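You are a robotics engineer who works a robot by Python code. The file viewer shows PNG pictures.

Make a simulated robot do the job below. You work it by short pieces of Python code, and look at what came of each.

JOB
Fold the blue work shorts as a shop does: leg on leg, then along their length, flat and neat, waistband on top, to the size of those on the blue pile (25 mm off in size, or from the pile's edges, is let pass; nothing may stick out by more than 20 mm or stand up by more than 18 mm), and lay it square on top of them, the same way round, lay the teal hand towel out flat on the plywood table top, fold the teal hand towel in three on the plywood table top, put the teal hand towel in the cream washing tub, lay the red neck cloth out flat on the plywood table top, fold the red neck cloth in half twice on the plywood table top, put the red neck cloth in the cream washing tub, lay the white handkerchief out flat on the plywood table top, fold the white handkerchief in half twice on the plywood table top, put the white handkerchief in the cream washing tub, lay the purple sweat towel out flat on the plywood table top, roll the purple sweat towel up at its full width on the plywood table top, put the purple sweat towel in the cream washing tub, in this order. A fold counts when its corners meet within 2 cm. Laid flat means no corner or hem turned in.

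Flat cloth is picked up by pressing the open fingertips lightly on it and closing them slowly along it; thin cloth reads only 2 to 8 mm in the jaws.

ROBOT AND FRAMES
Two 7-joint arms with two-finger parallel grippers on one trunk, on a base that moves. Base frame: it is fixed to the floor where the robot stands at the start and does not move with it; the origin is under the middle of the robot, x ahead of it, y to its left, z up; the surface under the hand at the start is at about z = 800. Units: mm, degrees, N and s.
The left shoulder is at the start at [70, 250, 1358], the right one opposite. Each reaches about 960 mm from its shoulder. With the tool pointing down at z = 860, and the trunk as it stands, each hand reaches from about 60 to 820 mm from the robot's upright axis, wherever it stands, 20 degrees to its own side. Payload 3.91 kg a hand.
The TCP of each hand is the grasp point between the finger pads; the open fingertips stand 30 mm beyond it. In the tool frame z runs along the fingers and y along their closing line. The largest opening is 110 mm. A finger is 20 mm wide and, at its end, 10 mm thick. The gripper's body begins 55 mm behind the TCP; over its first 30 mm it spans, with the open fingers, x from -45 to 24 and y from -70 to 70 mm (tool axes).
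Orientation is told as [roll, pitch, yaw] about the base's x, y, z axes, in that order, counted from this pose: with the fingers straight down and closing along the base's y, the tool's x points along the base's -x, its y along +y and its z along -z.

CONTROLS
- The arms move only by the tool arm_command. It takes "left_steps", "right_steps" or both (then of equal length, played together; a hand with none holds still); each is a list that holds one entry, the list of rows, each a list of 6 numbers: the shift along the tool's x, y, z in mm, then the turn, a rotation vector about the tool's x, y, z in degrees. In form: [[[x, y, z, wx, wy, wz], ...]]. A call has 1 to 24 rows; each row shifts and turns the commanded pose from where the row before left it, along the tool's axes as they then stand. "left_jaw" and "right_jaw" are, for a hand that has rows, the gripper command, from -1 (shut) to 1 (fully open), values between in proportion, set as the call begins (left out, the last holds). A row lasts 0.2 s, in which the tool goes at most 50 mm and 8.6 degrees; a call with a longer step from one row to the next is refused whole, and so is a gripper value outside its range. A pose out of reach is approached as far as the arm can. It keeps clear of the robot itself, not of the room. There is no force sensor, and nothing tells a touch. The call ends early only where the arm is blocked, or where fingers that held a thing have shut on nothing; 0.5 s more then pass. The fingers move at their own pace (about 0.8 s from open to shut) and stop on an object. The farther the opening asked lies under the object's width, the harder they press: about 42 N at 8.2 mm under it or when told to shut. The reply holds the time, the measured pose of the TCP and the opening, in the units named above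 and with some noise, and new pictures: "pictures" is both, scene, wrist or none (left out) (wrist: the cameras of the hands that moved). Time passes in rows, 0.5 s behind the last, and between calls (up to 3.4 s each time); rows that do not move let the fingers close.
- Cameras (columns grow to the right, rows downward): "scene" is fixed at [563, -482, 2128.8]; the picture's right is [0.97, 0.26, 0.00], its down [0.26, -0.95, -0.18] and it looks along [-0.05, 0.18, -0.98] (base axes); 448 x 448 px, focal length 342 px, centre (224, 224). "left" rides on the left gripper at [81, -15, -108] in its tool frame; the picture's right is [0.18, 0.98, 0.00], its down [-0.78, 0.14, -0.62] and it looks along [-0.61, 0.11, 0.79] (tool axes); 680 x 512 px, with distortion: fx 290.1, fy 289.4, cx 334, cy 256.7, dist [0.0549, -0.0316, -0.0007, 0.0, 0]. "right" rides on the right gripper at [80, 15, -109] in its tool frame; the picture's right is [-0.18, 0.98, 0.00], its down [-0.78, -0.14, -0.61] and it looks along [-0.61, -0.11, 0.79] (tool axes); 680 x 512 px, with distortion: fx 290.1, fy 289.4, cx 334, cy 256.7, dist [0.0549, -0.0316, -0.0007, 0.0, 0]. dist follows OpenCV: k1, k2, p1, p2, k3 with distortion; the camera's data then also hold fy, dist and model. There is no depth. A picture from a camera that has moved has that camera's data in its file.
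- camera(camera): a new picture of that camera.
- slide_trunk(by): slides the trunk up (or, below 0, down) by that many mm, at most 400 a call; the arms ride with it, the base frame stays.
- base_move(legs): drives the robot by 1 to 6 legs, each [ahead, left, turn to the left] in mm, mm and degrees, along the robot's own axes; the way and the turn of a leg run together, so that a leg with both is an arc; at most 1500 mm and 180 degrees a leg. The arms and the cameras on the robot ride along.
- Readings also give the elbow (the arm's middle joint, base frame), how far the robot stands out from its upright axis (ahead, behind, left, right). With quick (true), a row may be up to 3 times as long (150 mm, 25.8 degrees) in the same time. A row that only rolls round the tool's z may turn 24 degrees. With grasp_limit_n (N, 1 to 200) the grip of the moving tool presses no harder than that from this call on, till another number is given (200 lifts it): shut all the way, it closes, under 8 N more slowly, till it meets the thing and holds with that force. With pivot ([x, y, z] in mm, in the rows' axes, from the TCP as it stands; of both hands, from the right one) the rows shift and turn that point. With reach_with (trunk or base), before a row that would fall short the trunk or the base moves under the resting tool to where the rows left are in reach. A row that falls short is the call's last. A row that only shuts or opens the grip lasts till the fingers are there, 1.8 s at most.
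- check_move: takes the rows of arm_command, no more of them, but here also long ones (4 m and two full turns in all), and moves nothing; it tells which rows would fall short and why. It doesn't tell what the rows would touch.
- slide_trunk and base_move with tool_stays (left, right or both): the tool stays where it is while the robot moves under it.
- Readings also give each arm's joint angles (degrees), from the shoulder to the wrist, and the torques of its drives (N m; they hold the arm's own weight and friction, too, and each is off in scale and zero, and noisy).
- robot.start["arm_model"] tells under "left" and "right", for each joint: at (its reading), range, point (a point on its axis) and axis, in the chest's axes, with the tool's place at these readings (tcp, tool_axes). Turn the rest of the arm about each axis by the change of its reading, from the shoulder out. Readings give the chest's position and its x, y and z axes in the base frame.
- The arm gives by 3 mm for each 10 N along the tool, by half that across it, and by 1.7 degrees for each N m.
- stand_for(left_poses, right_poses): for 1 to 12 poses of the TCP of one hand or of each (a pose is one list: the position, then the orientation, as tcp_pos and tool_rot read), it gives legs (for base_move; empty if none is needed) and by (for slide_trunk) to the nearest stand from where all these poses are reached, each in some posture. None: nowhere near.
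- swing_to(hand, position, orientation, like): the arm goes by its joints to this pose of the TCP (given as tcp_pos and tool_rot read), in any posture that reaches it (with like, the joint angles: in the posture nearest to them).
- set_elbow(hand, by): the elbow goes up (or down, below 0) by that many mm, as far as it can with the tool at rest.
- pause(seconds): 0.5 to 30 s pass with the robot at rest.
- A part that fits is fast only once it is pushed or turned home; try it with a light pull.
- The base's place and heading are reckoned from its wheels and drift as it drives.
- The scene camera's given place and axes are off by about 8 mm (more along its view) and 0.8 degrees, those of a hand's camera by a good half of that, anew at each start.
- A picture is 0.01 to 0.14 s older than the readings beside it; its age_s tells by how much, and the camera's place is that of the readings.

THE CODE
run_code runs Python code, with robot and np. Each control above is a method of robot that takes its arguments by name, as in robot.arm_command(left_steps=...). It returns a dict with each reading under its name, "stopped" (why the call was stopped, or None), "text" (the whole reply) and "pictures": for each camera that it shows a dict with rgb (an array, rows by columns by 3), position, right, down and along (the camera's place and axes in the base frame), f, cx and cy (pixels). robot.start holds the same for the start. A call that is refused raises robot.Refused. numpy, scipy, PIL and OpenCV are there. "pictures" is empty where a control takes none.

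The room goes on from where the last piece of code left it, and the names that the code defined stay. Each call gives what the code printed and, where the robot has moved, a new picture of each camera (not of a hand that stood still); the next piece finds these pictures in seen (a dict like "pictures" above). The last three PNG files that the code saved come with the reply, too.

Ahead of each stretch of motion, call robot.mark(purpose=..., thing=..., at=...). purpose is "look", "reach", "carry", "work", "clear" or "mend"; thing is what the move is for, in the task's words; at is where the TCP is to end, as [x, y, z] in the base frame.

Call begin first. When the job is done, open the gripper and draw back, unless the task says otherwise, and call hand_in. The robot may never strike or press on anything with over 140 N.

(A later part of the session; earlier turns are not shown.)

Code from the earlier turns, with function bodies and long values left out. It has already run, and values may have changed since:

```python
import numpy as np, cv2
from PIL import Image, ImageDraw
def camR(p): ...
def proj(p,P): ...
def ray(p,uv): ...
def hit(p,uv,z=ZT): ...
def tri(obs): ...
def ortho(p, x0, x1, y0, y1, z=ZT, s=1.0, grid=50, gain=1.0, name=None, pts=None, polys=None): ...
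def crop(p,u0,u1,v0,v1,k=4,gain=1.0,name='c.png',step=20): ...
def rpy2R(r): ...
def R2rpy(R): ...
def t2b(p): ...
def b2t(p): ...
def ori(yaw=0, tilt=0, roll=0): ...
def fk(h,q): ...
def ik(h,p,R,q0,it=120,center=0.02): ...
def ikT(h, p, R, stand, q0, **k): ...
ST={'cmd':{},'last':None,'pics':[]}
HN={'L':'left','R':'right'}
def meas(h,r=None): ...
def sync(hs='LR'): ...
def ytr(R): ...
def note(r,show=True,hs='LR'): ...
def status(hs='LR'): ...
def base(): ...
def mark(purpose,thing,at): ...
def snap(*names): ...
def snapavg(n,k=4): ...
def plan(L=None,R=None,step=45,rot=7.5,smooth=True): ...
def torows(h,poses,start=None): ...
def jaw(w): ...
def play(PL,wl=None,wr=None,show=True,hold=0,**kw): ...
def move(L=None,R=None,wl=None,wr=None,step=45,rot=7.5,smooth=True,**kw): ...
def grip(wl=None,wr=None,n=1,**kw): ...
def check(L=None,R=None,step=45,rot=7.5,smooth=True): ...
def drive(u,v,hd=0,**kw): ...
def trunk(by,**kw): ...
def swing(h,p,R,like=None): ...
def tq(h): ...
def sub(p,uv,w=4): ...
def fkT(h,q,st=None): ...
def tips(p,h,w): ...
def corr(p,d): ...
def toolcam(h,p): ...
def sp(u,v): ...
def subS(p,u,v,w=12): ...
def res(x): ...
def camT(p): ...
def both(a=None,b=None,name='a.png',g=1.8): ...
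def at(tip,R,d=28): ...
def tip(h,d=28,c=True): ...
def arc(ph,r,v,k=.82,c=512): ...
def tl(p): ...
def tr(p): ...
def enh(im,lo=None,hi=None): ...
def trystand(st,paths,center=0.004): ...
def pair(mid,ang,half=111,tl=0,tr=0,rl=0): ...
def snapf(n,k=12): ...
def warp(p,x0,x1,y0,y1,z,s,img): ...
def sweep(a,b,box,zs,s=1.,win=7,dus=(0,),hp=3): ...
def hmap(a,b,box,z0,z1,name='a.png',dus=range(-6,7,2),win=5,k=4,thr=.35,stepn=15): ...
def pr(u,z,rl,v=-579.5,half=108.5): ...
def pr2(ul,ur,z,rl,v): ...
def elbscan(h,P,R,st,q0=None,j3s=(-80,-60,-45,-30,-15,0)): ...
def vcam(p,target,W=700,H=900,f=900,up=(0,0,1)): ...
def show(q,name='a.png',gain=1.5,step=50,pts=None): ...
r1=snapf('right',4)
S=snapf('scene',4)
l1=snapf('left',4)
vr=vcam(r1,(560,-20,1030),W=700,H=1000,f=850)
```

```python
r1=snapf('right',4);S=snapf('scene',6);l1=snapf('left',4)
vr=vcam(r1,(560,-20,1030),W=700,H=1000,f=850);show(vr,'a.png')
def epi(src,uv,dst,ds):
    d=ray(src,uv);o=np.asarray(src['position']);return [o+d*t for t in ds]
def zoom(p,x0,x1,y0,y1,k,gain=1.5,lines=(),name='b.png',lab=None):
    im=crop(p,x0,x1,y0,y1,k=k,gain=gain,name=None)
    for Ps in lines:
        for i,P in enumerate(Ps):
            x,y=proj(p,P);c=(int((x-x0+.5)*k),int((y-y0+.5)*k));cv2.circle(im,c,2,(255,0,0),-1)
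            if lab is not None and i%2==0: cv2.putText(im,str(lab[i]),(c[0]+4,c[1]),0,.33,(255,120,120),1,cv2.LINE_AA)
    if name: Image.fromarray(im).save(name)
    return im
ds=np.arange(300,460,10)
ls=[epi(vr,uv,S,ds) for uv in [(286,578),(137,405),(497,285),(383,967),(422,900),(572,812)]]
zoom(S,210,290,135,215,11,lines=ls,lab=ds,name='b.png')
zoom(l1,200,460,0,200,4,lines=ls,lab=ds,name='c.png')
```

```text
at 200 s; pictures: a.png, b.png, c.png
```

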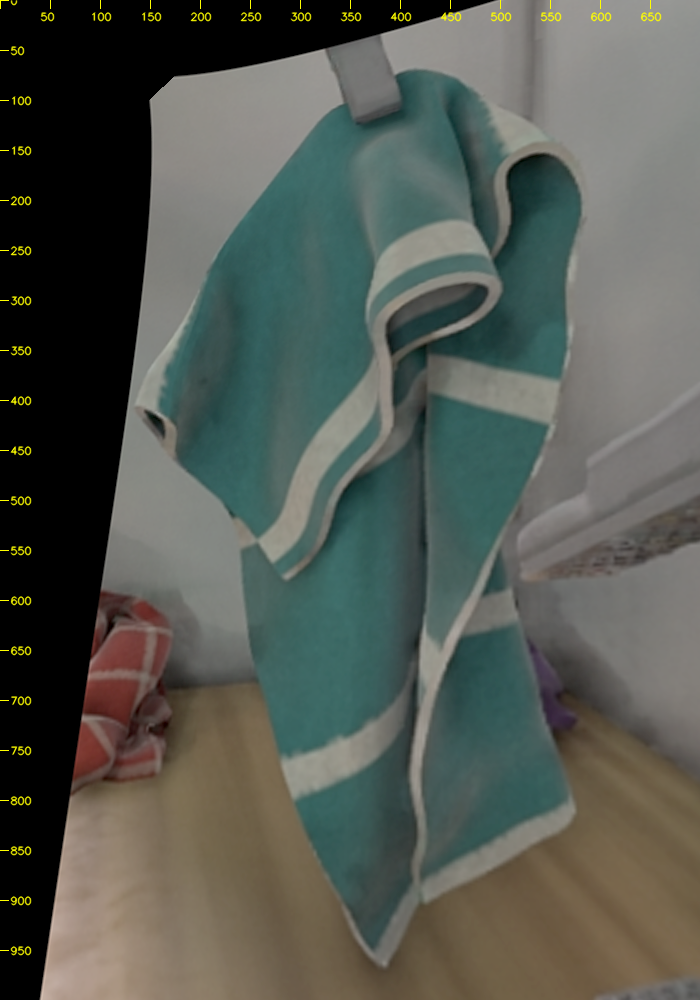

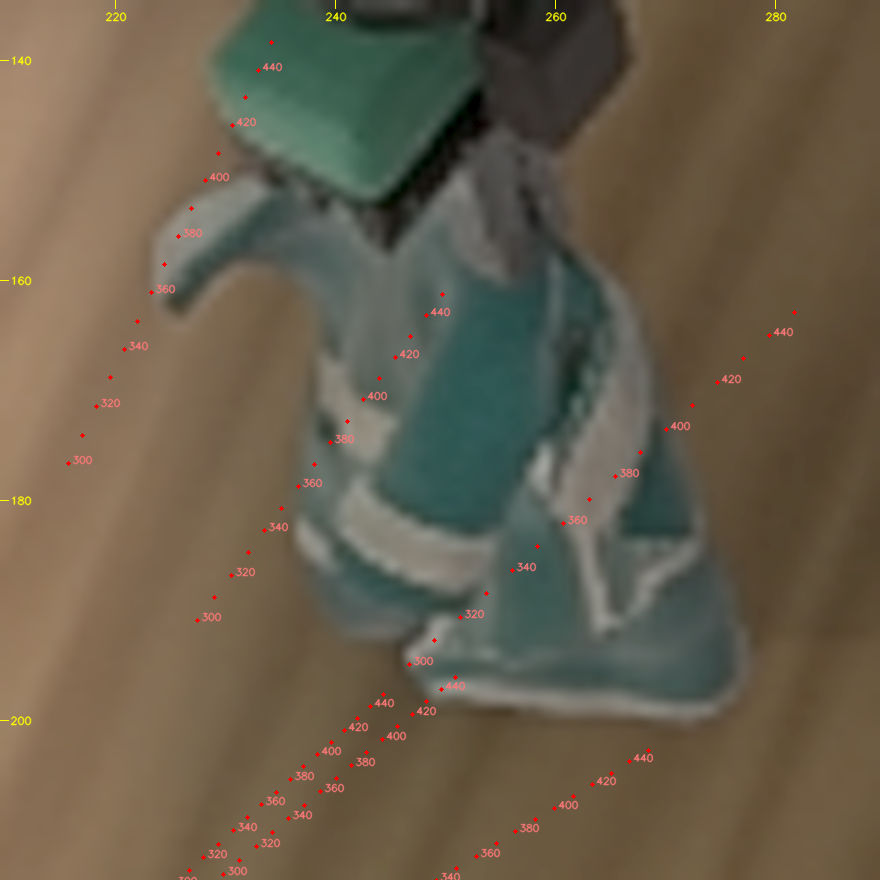

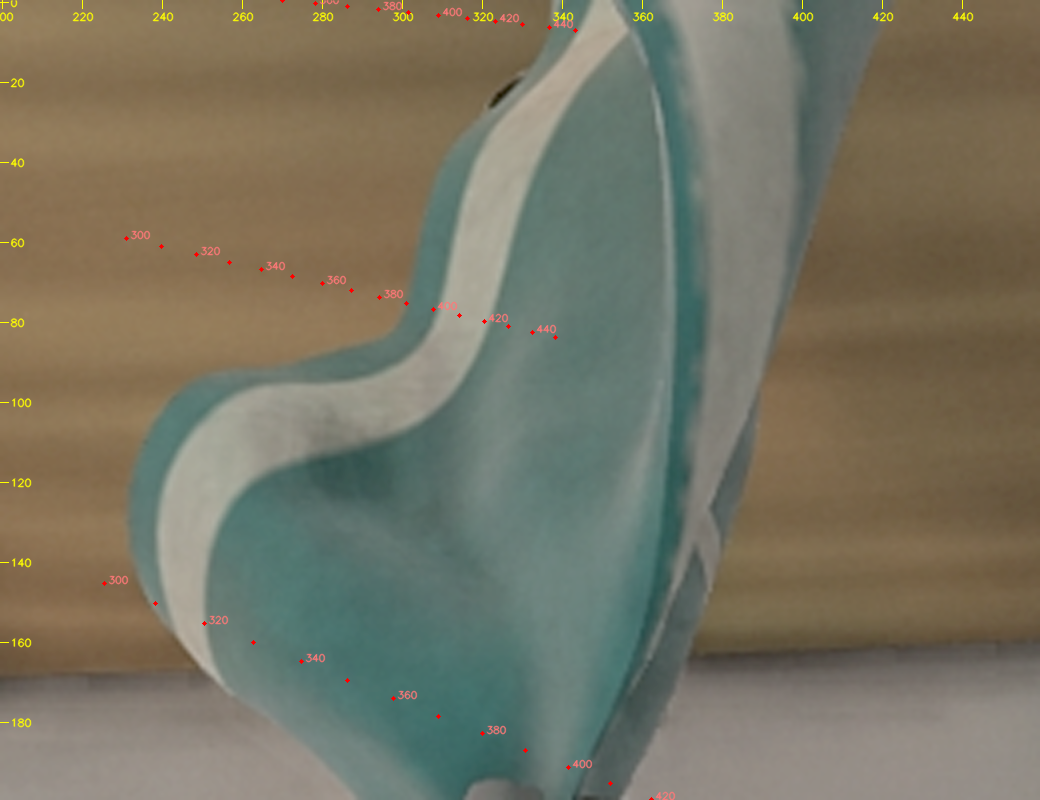

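```python
for uv,dd in [((286,578),390),((137,405),365),((383,967),460),((422,900),445),((497,285),310)]:
    print(uv,epi(vr,uv,S,[dd])[0].round())
b=base()
trystand(b,{'L':[((560,-20,1230),ori(20,10,0)),((560,-20,1230),ori(55,0,-20)),((560,-20,1230),ori(75,0,-20))],
 'R':[((545,-260,1030),ori(45,45,45)),((550,-230,1020),ori(90,85)),((550,-60,1020),ori(90,85)),((520,-200,1250),ori(60,45)),((520,-250,1400),ori(45,60))]})
```

```text
(286, 578) [531. -17. 995.]
(137, 405) [ 467.  -24. 1074.]
(383, 967) [571. -40. 809.]
(422, 900) [589. -42. 841.]
(497, 285) [ 588. -110. 1117.]
stand [ -42.5 -244.     0.2 1356.2]
   L [ 560  -20 1230] [ 87  44 -77 104  80 -99  78] 0.0 0.0 elb [ 327.  271. 1345.]
   L [ 560  -20 1230] [ 83  51 -74 108  82 -83 111] 0.0 0.0 elb [ 290.  307. 1332.]
   L [ 560  -20 1230] [ 86  50 -78 110  77 -86 134] 0.0 0.0 elb [ 297.  302. 1345.]
   R [ 545 -260 1030] [ 36  29 -49  96  84 -52   9] 0.0 0.0 elb [ 250. -674. 1077.]
   R [ 550 -230 1020] [ 27  15 -33  80 108 -62 -81] 0.0 0.0 elb [ 221. -589. 1019.]
   R [ 550  -60 1020] [ 33   0 -42  68 101 -52 -81] 0.0 0.0 elb [ 257. -476. 1029.]
   R [ 520 -200 1250] [ 63  22 -54 113  61 -78  16] 0.0 0.0 elb [ 371. -625. 1197.]
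   R [ 520 -250 1400] [ 75  28 -49 120  57 -78  36] 0.0 0.0 elb [ 381. -667. 1279.]
at 200 s; pictures: none, as the robot has not moved
```

```python
mark('reach','teal hand towel',(550,-245,1020))
move(L=[((562,-20,1250),ori(55,0,-20))],R=[((550,-245,1020),ori(90,85))],wr=60,rot=8.3)
note(robot.pause(seconds=1.0),False)
r2=snapf('right',3);S=snapf('scene',4);l2=snapf('left',3)
vr2=vcam(r2,(560,-40,1050),W=700,H=1000,f=800);show(vr2,'a.png')
crop(S,200,320,110,230,k=7,gain=1.5,name='b.png')
```

```text
L t 202.7 [ 561.3  -20.  1249.5] [ 55.2  -0.2 -20.2] err [-0.7 -0.  -0.5] 0.3 w 3.8 q [  67   45  -48  109   74 -100  108] elb [ 303.  275. 1255.]
R t 202.7 [ 549.8 -244.7 1020.3] [90.  85.2 -0. ] err [-0.2  0.3  0.3] 0.2 w 59.8 q [ 26  16 -32  81 108 -64 -81] elb [ 212. -595. 1017.]
at 205 s; pictures: scene, right, left, a.png, b.png
```

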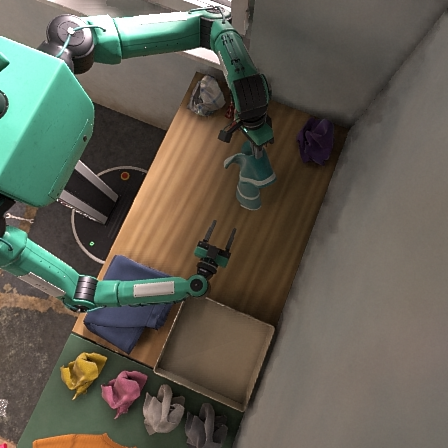

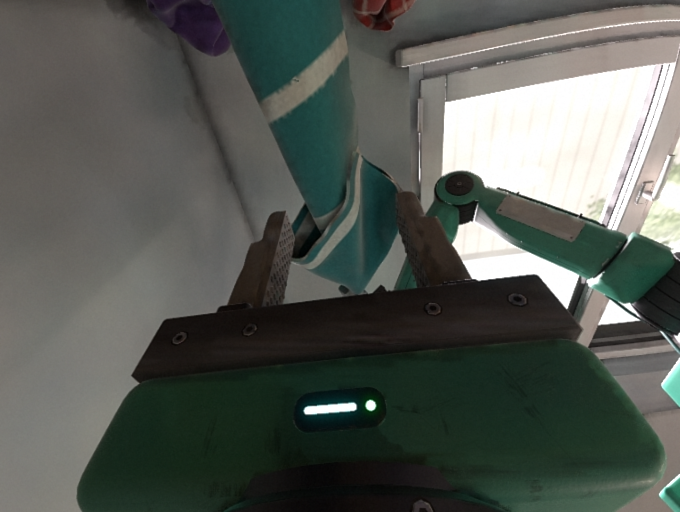

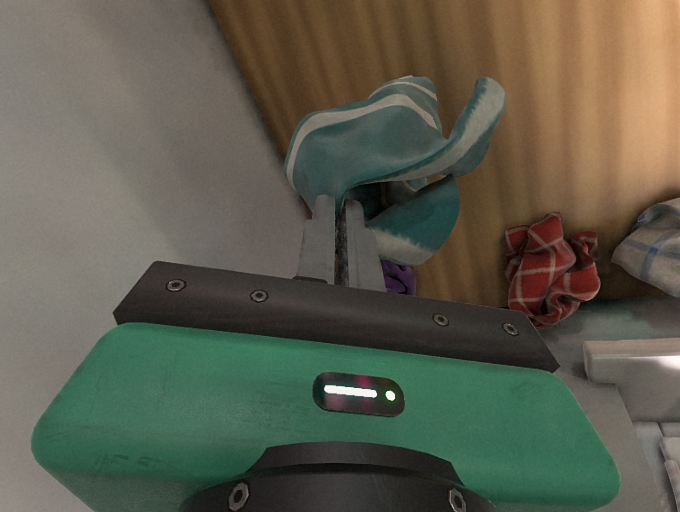

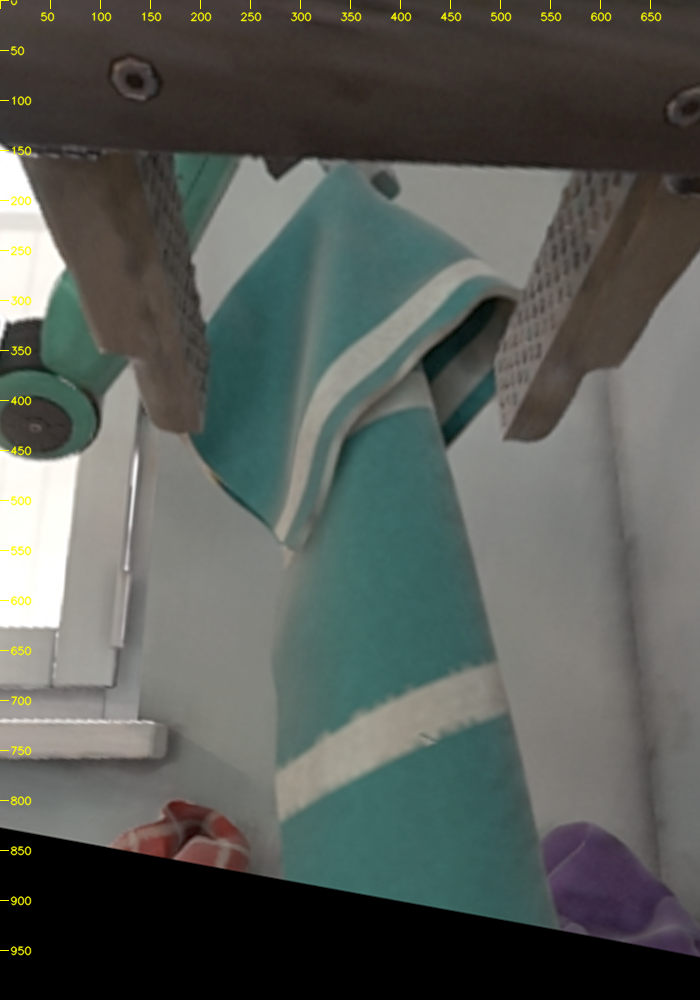

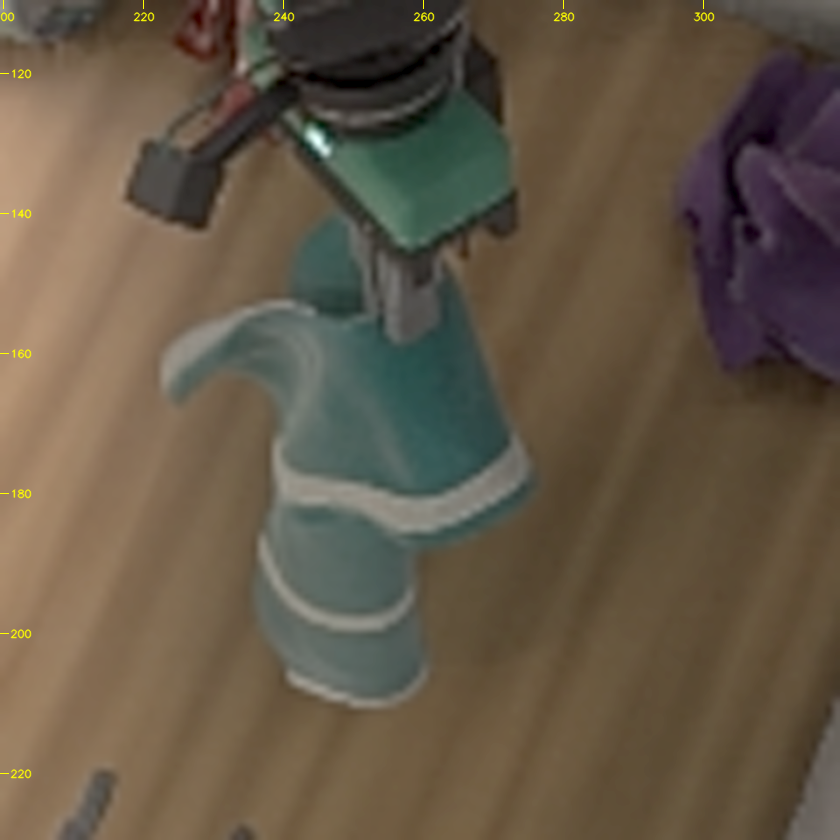

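```python
wp=[((562,-20,1400),ori(25,35,-25))]
trystand(base(),{'L':wp})
mark('work','teal hand towel',(562,-20,1400))
move(L=wp,rot=8.3,step=40)
note(robot.pause(seconds=1.0),False)
r3=snapf('right',3);S=snapf('scene',4);l3=snapf('left',3)
vr3=vcam(r3,(560,-40,1020),W=800,H=700,f=900);show(vr3,'a.png')
crop(S,200,320,110,230,k=7,gain=1.5,name='b.png')
```

```text
stand [ -42.5 -244.     0.2 1356.8]
   L [ 562  -20 1400] [ 91  49 -61 115  67 -93  93] 0.0 0.0 elb [ 303.  296. 1373.]
L t 206.2 [ 560.9  -20.9 1400.3] [ 25.   35.  -24.9] err [-1.1 -0.9  0.3] 0.2 w 3.8 q [  83   45  -49  116   63 -101   90] elb [ 320.  275. 1332.]
at 208 s; pictures: scene, left, a.png, b.png
```

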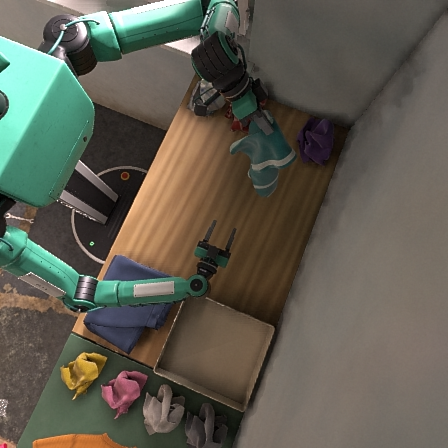

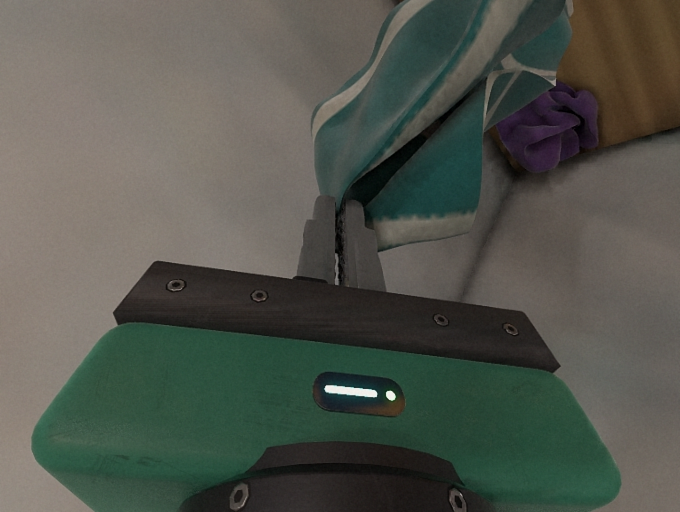

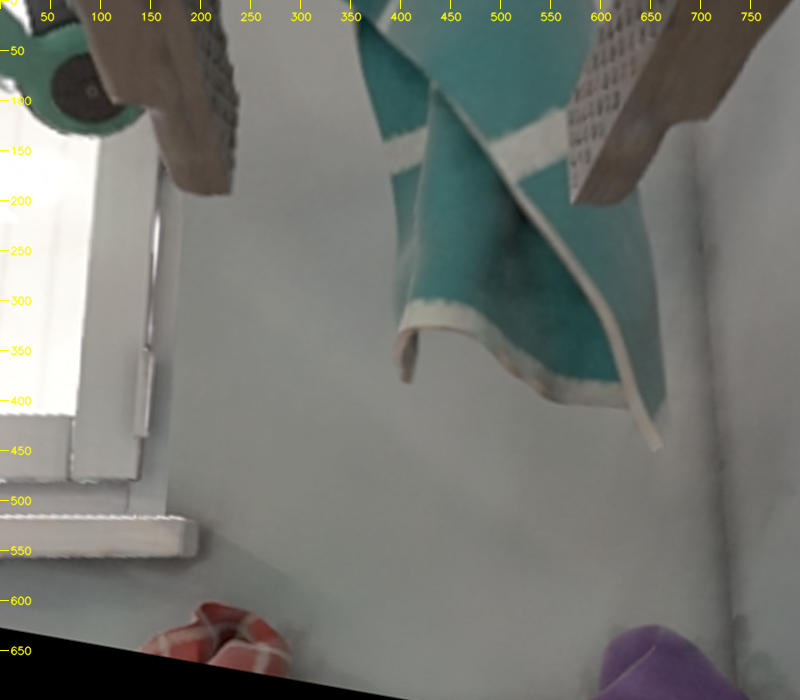

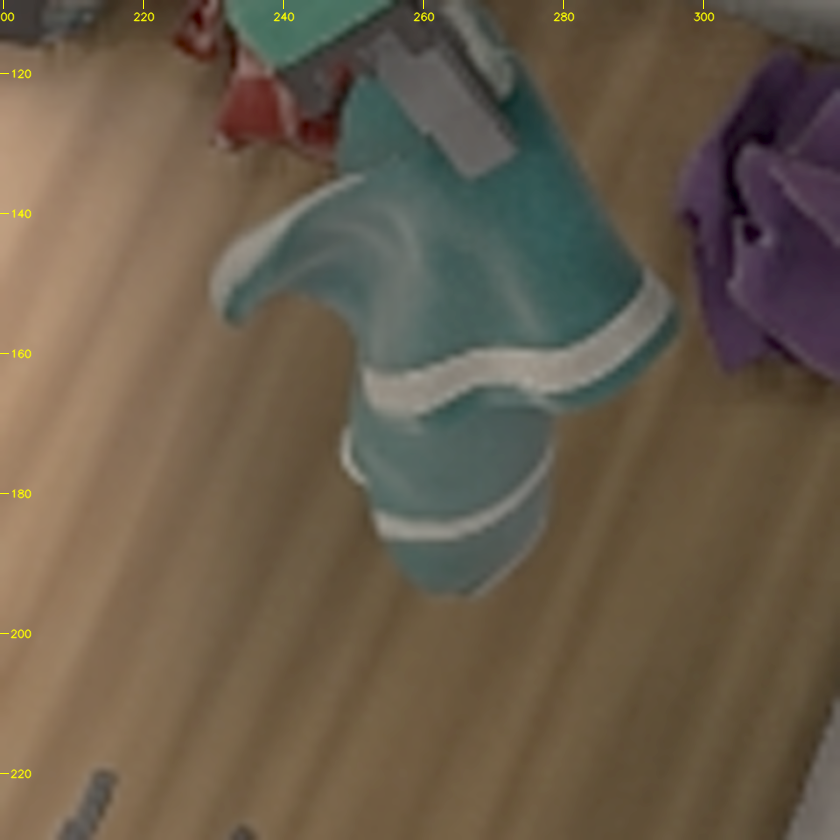

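```python
r3=snapf('right',3);S=snapf('scene',6);l3=snapf('left',3)
vr3=vcam(r3,(560,-40,1020),W=800,H=700,f=900);show(vr3,'a.png')
ds=np.arange(240,460,10)
ls=[epi(vr3,uv,S,ds) for uv in [(657,447),(600,300),(515,190),(408,382)]]
zoom(S,230,300,145,215,12,lines=ls,lab=ds,name='b.png')
zoom(l3,420,680,0,200,4,lines=ls,lab=ds,name='c.png')
```

```text
at 209 s; pictures: a.png, b.png, c.png
```

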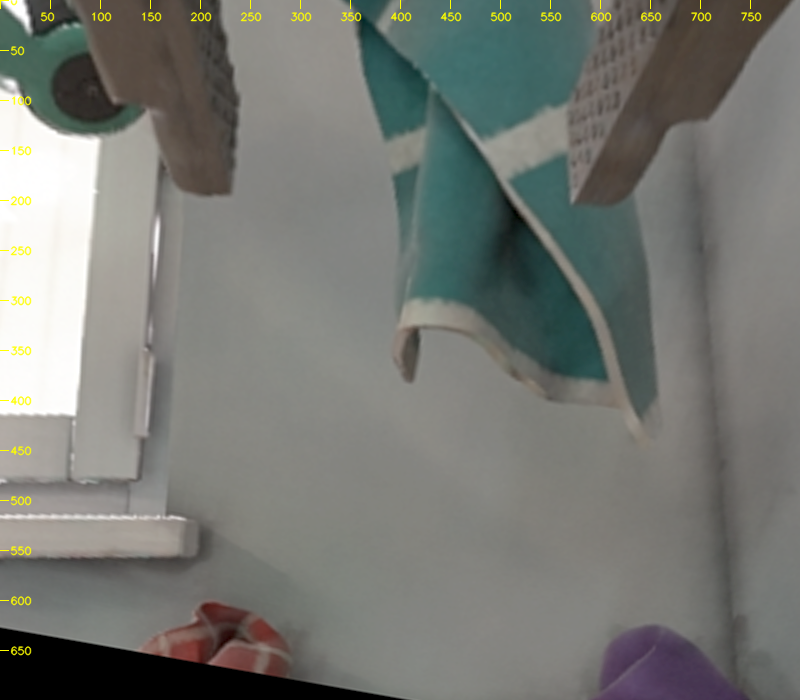

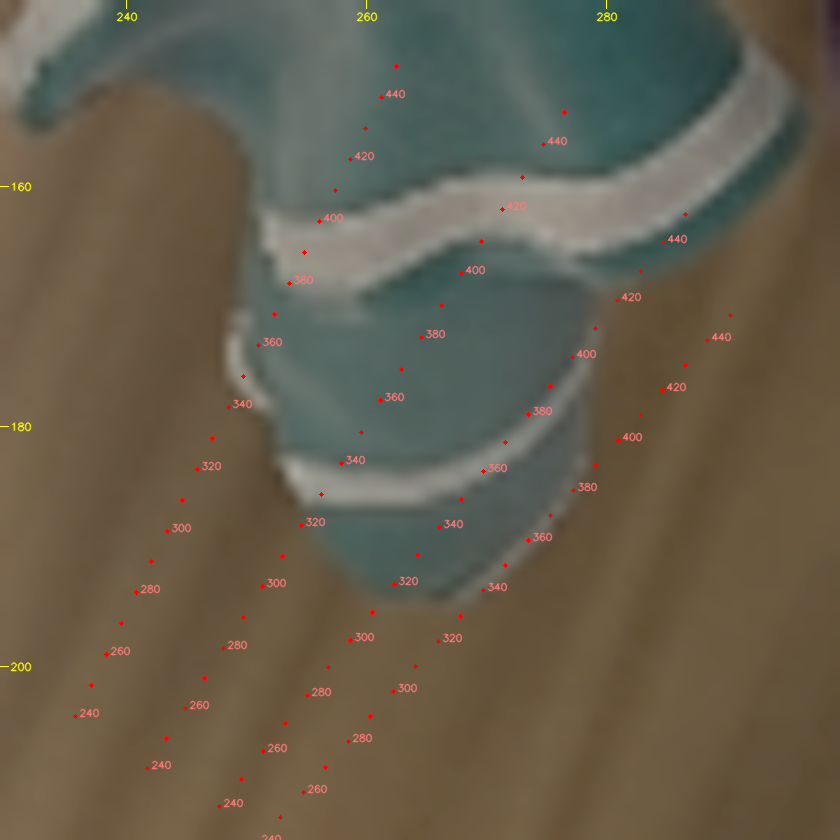

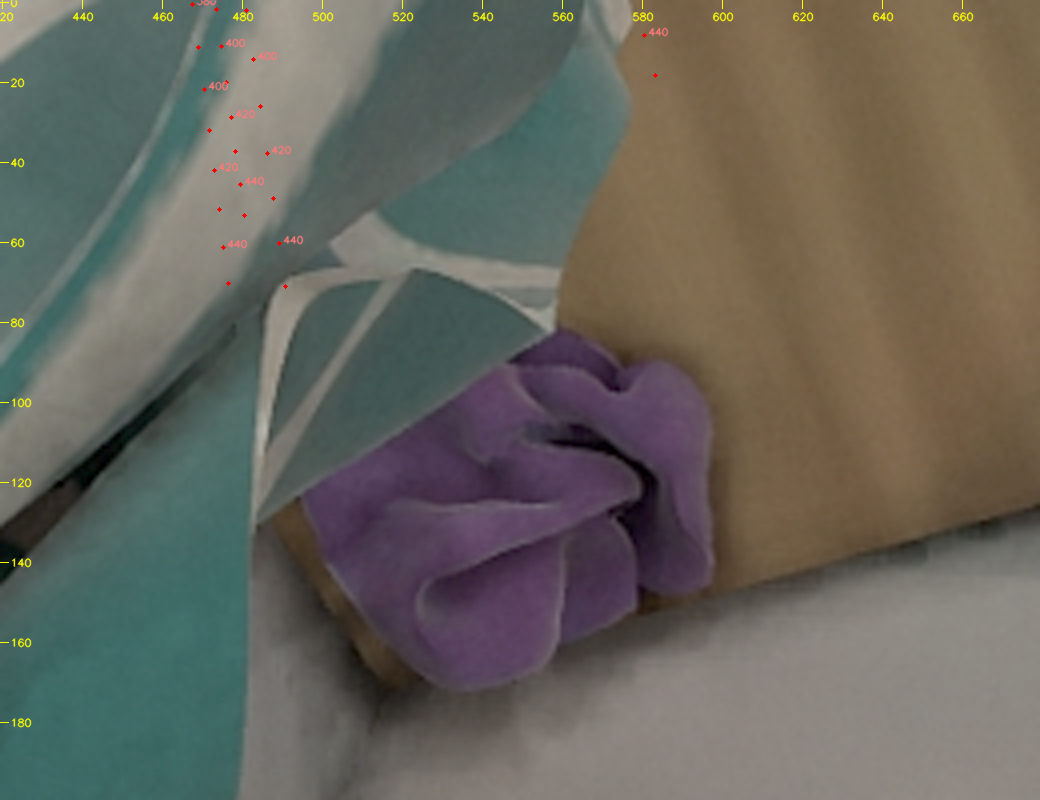

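```python
for uv,dd in [((652,445),333),((600,300),312),((515,190),330),((408,382),440)]:
    print(uv,epi(vr3,uv,S,[dd])[0].round())
def fing(h,w=None):
    p,R=meas(h);w=ST['last'][HN[h]+'_width'] if w is None else w
    return [[p+R@np.array([x,s*(w/2+y),z]) for x,y,z in [(-10,0,30),(-10,10,30),(10,10,30),(10,0,30),(-10,0,0),(-10,0,-30)]] for s in(-1,1)]
zoom(S,190,250,205,265,14,lines=fing('R'),name='a.png')
zoom(S,240,300,100,160,14,lines=fing('L'),name='b.png')
```

```text
(652, 445) [649. -52. 984.]
(600, 300) [ 625.  -76. 1030.]
(515, 190) [ 600.  -65. 1074.]
(408, 382) [ 571.   67. 1028.]
at 209 s; pictures: a.png, b.png
```

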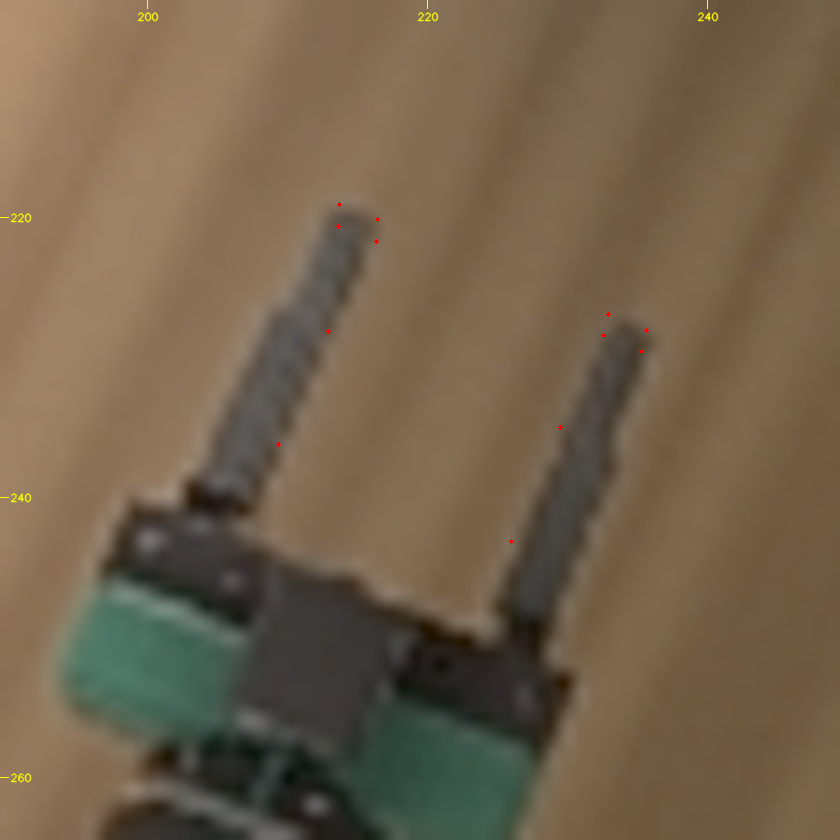

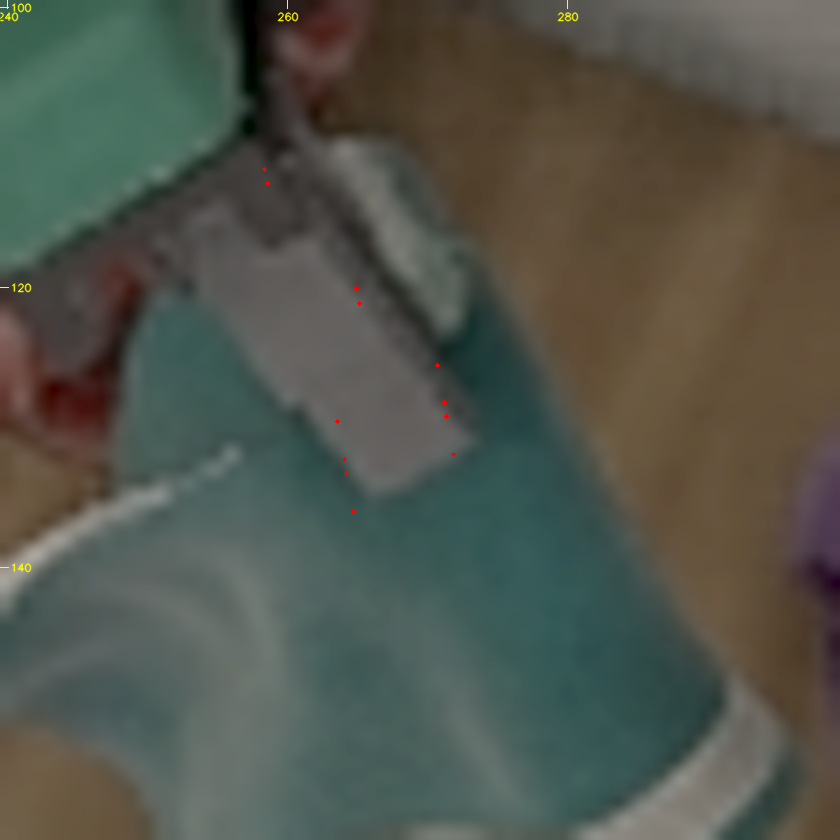

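```python
mark('reach','teal hand towel',(641,-61,999))
move(R=[((618,-130,1000),ori(72,90))],wr=55,step=40)
r4=snapf('right',2);S=snapf('scene',3)
vr4=vcam(r4,(645,-50,1000),W=800,H=700,f=900);show(vr4,'a.png',pts=[(649,-52,984),(625,-76,1030),(600,-65,1074)])
zoom(S,230,300,160,230,12,lines=fing('R')+[[(649,-52,984),(625,-76,1030)]],name='b.png')
```

```text
R t 210.3 [ 617.7 -130.2 1000.6] [72.1 90.1 -0.1] err [-0.3 -0.2  0.6] 0.1 w 54.7 q [ 28   0 -31  68 102 -44 -88] elb [ 227. -485. 1010.]
at 211 s; pictures: scene, right, a.png, b.png
```

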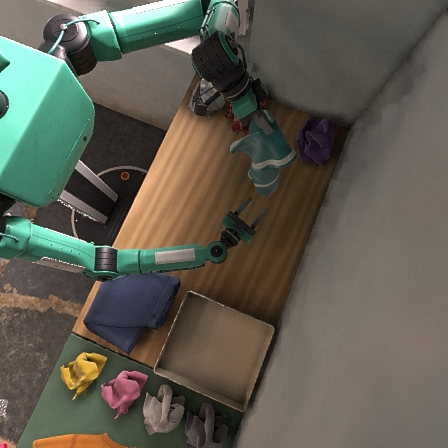

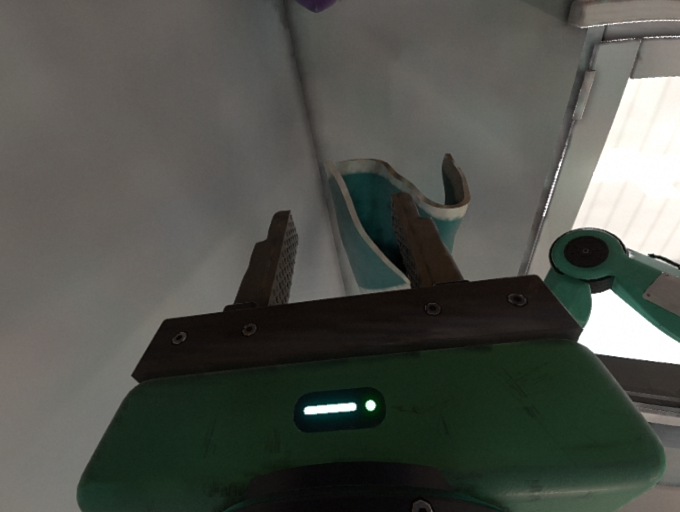

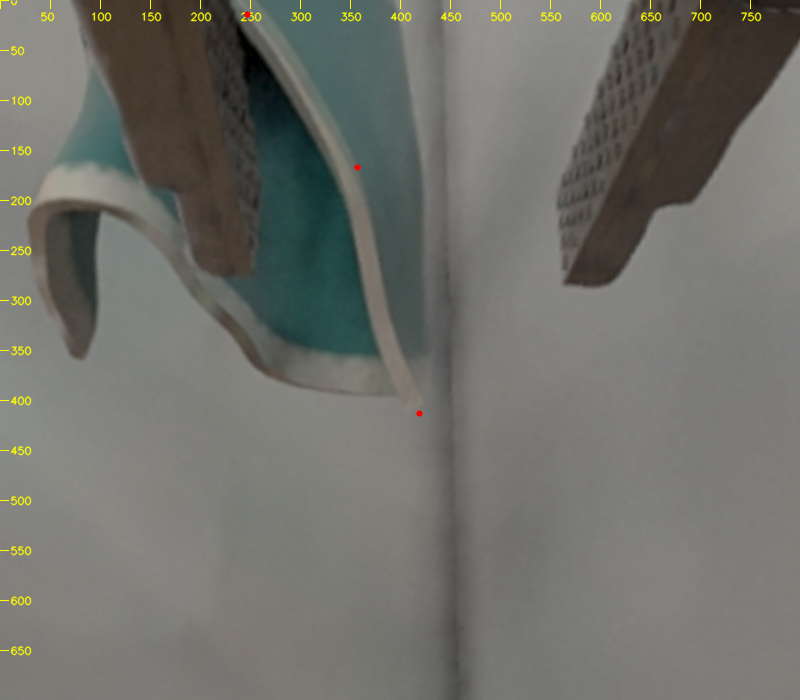

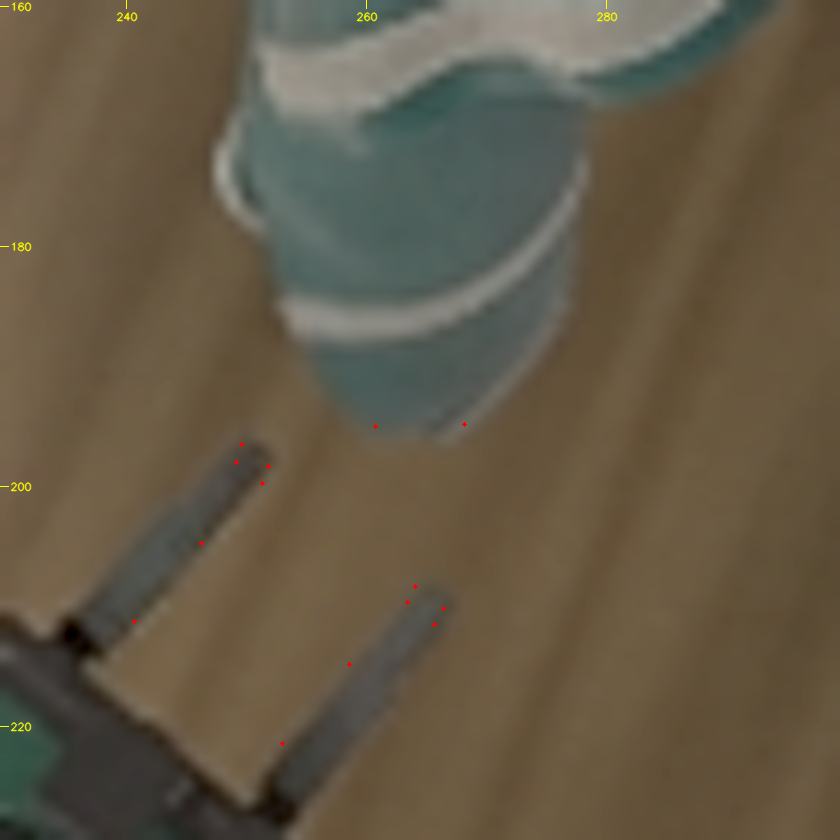

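```python
move(R=[((640,-62,1001),ori(72,90))],step=35)
grip(wr=0,grasp_limit_n=40)
r5=snapf('right',2)
crop(r5,220,480,120,330,k=4,gain=2,name='a.png')
trystand(base(),{'R':[((600,-170,1150),ori(65,75)),((540,-200,1420),ori(45,55))],'L':[((560,20,1260),ori(10,20,-25)),((560,30,1150),ori(0,10,-25)),((520,110,1100),ori(0,0,-65))]})
```

```text
R t 214.0 [ 640.3  -62.2 1001.6] [72.1 90.1 -0.1] err [ 0.3 -0.2  0.6] 0.1 w 54.7 q [ 33  -9 -30  55 102 -42 -93] elb [ 256. -424. 1036.]
R t 214.8 [ 639.3  -62.7 1001.9] [72.1 89.9 -0. ] err [-0.7 -0.7  0.9] 0.1 w 2.9 q [ 33  -9 -30  56 102 -42 -93] elb [ 255. -425. 1035.]
stand [ -42.5 -244.     0.2 1355.7]
   R [ 600 -170 1150] [ 39  16 -44  97  64 -41 -22] 0.0 0.0 elb [ 287. -590. 1066.]
   R [ 540 -200 1420] [ 77  16 -46 110  56 -87  32] 0.0 0.0 elb [ 411. -587. 1283.]
   L [ 560   20 1260] [ 69  57 -53 111  80 -81  64] 0.0 0.0 elb [ 247.  333. 1283.]
   L [ 560   30 1150] [ 62  57 -59 103  89 -76  43] 0.0 0.0 elb [ 238.  332. 1257.]
   L [ 520  110 1100] [ 35  61 -38  86 131 -77   5] 0.0 0.0 elb [ 156.  350. 1197.]
at 215 s; pictures: scene, right, a.png
```

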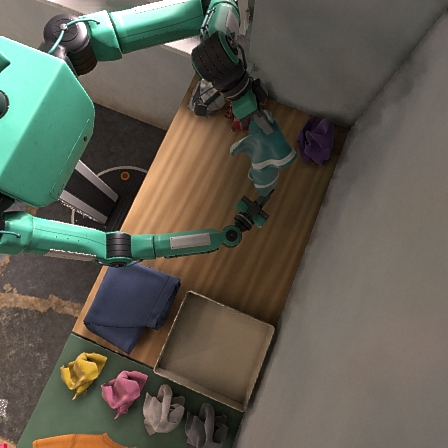

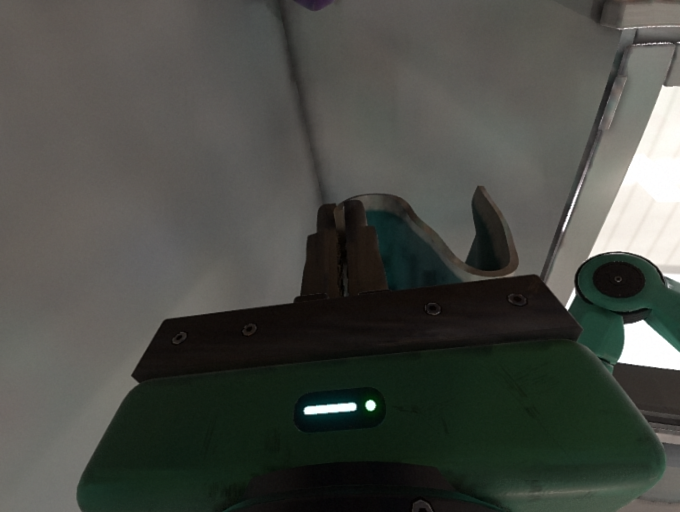

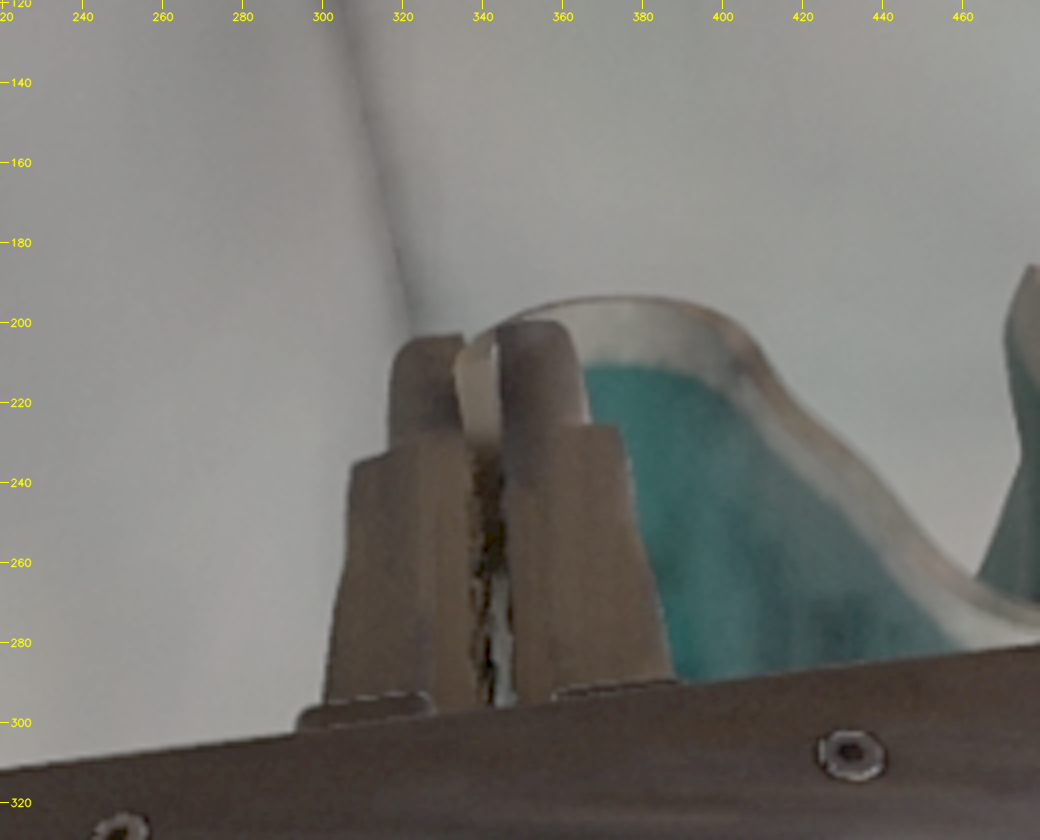

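```python
mark('work','teal hand towel',(540,-280,1420))
move(R=[((590,-200,1130),ori(65,72)),((540,-280,1330),ori(50,50))],L=[((560,-10,1290),ori(12,22,-25)),((550,-50,1160),ori(0,10,-30))],rot=8.3,step=45)
mark('clear','teal hand towel',(520,10,1100))
grip(wl=55)
move(R=[((540,-280,1430),ori(45,45))],L=[((520,10,1130),ori(0,0,-65))],rot=8.3,step=45)
note(robot.pause(seconds=1.0),False)
l4=snapf('left',2);S=snapf('scene',3)
vl=vcam(l4,(550,-260,1120),W=700,H=1000,f=620);show(vl,'a.png')
crop(S,170,290,160,280,k=7,gain=1.5,name='b.png')
```

```text
L t 217.6 [ 548.2  -50.5 1159.8] [ -0.2  10.2 -29.8] err [-1.8 -0.5 -0.2] 0.3 w 3.8 q [ 56  49 -50 108  84 -79  52] elb [ 263.  295. 1214.]
R t 217.6 [ 538.1 -281.2 1330.3] [50.  50.1  0.1] err [-1.9 -1.2  0.3] 0.2 w 2.9 q [ 60  22 -36 117  58 -90  18] elb [ 359. -638. 1186.]
L t 218.4 [ 549.   -51.1 1160.4] [ -0.1  10.  -29.8] err [-1.  -1.1  0.4] 0.2 w 55.0 q [ 56  48 -50 108  84 -79  52] elb [ 264.  294. 1214.]
L t 220.0 [ 518.2    9.5 1130.6] [ -0.2   0.  -65.1] err [-1.8 -0.5  0.6] 0.2 w 55.0 q [ 35  55 -35  97 122 -71  19] elb [ 176.  325. 1170.]
R t 220.0 [ 538.2 -281.2 1430.6] [44.9 44.9  0.1] err [-1.8 -1.2  0.6] 0.2 w 2.9 q [  77   20  -38  110   66 -100   26] elb [ 400. -618. 1288.]
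at 222 s; pictures: scene, right, left, a.png, b.png
```

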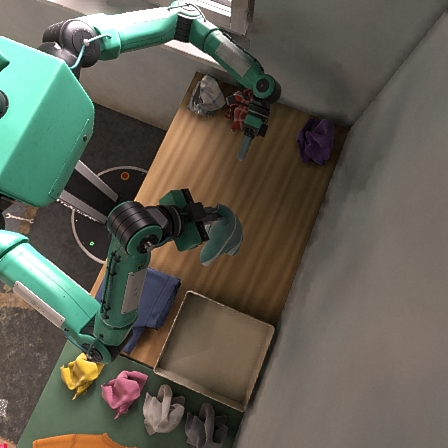

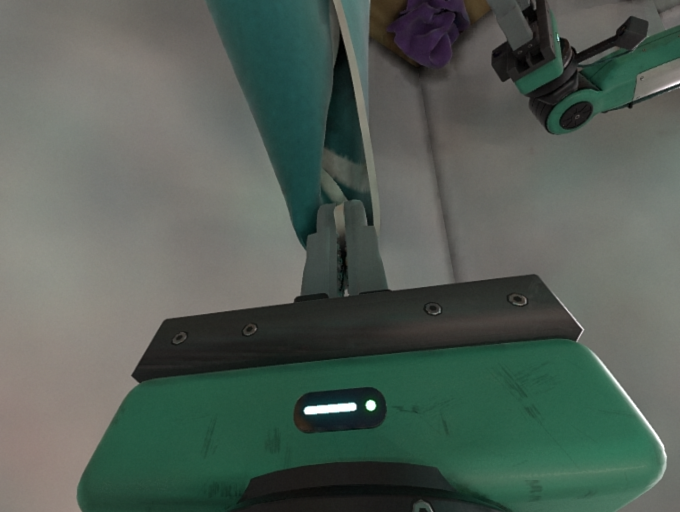

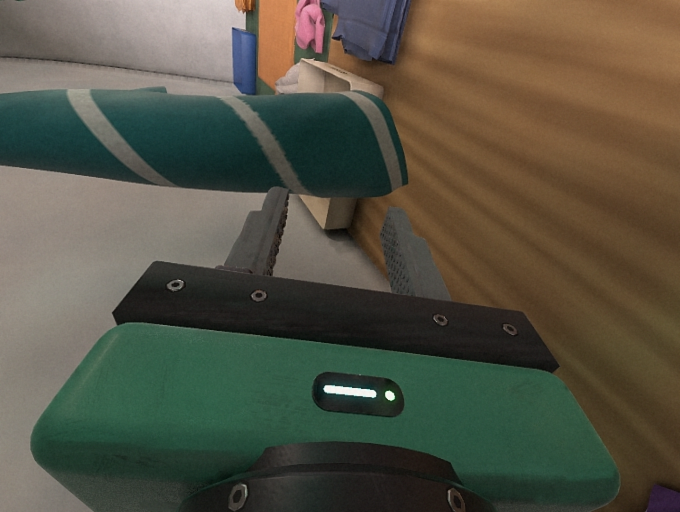

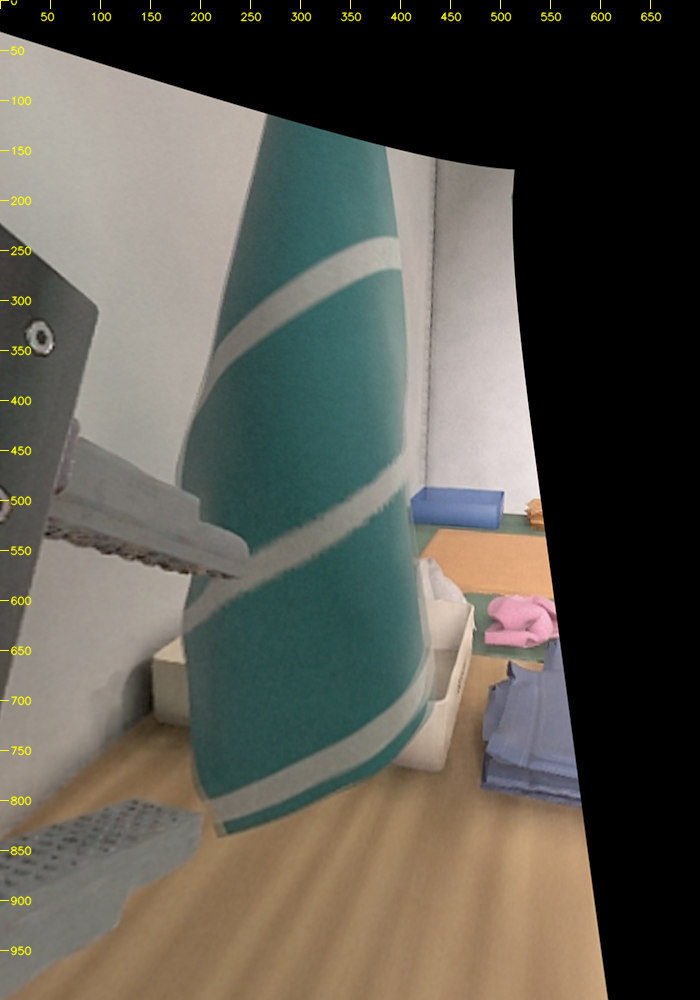

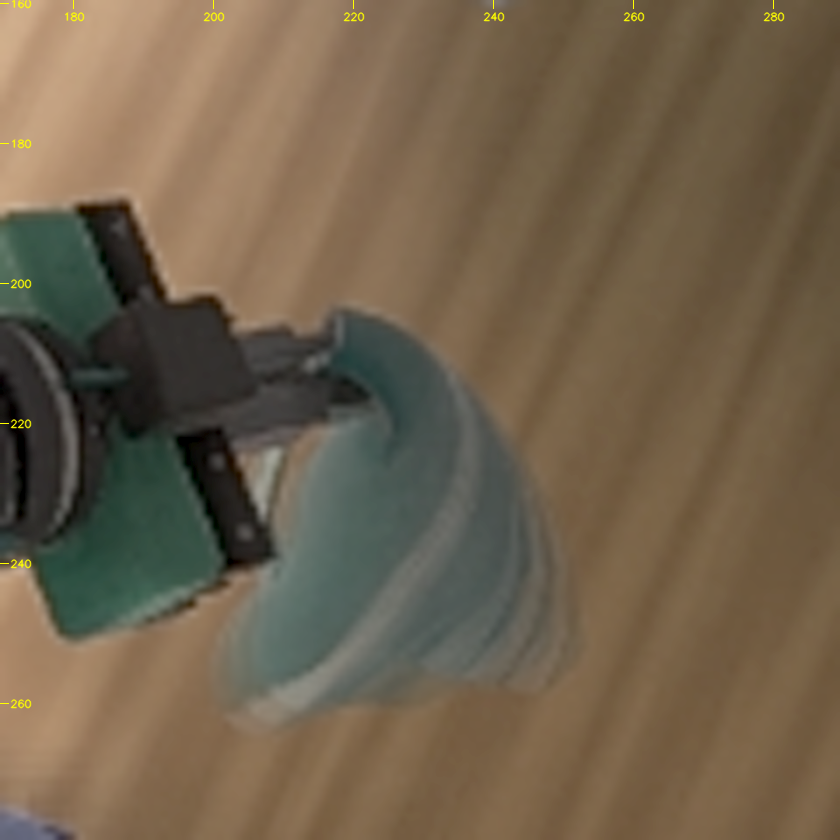

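```python
l4=snapf('left',2);S=snapf('scene',3);r6=snapf('right',2)
vl=vcam(l4,(550,-260,1120),W=700,H=1000,f=620);show(vl,'a.png')
crop(S,170,290,160,280,k=7,gain=1.5,name='b.png')
crop(r6,180,460,0,280,k=3,gain=2,name='c.png')
trystand(base(),{'R':[((540,-280,1430),ori(0,35,25)),((540,-280,1430),ori(-30,25,35)),((540,-280,1430),ori(-30,45,0)),((540,-280,1430),ori(-60,10,45))]})
```

```text
stand [ -42.5 -244.     0.2 1356.8]
   R [ 540 -280 1430] [ 88  25 -54 109  68 -96  83] 0.0 0.0 elb [ 397. -649. 1361.]
   R [ 540 -280 1430] [ 98  28 -65 110  70 -93 116] 0.0 0.0 elb [ 387. -661. 1417.]
   R [ 540 -280 1430] [ 125   15  -99  100   81 -102  108] 0.0 0.0 elb [ 350. -575. 1582.]
   R [ 540 -280 1430] [112  30 -83 112  72 -82 148] 0.0 0.0 elb [ 356. -678. 1494.]
at 226 s; pictures: a.png, b.png, c.png
```

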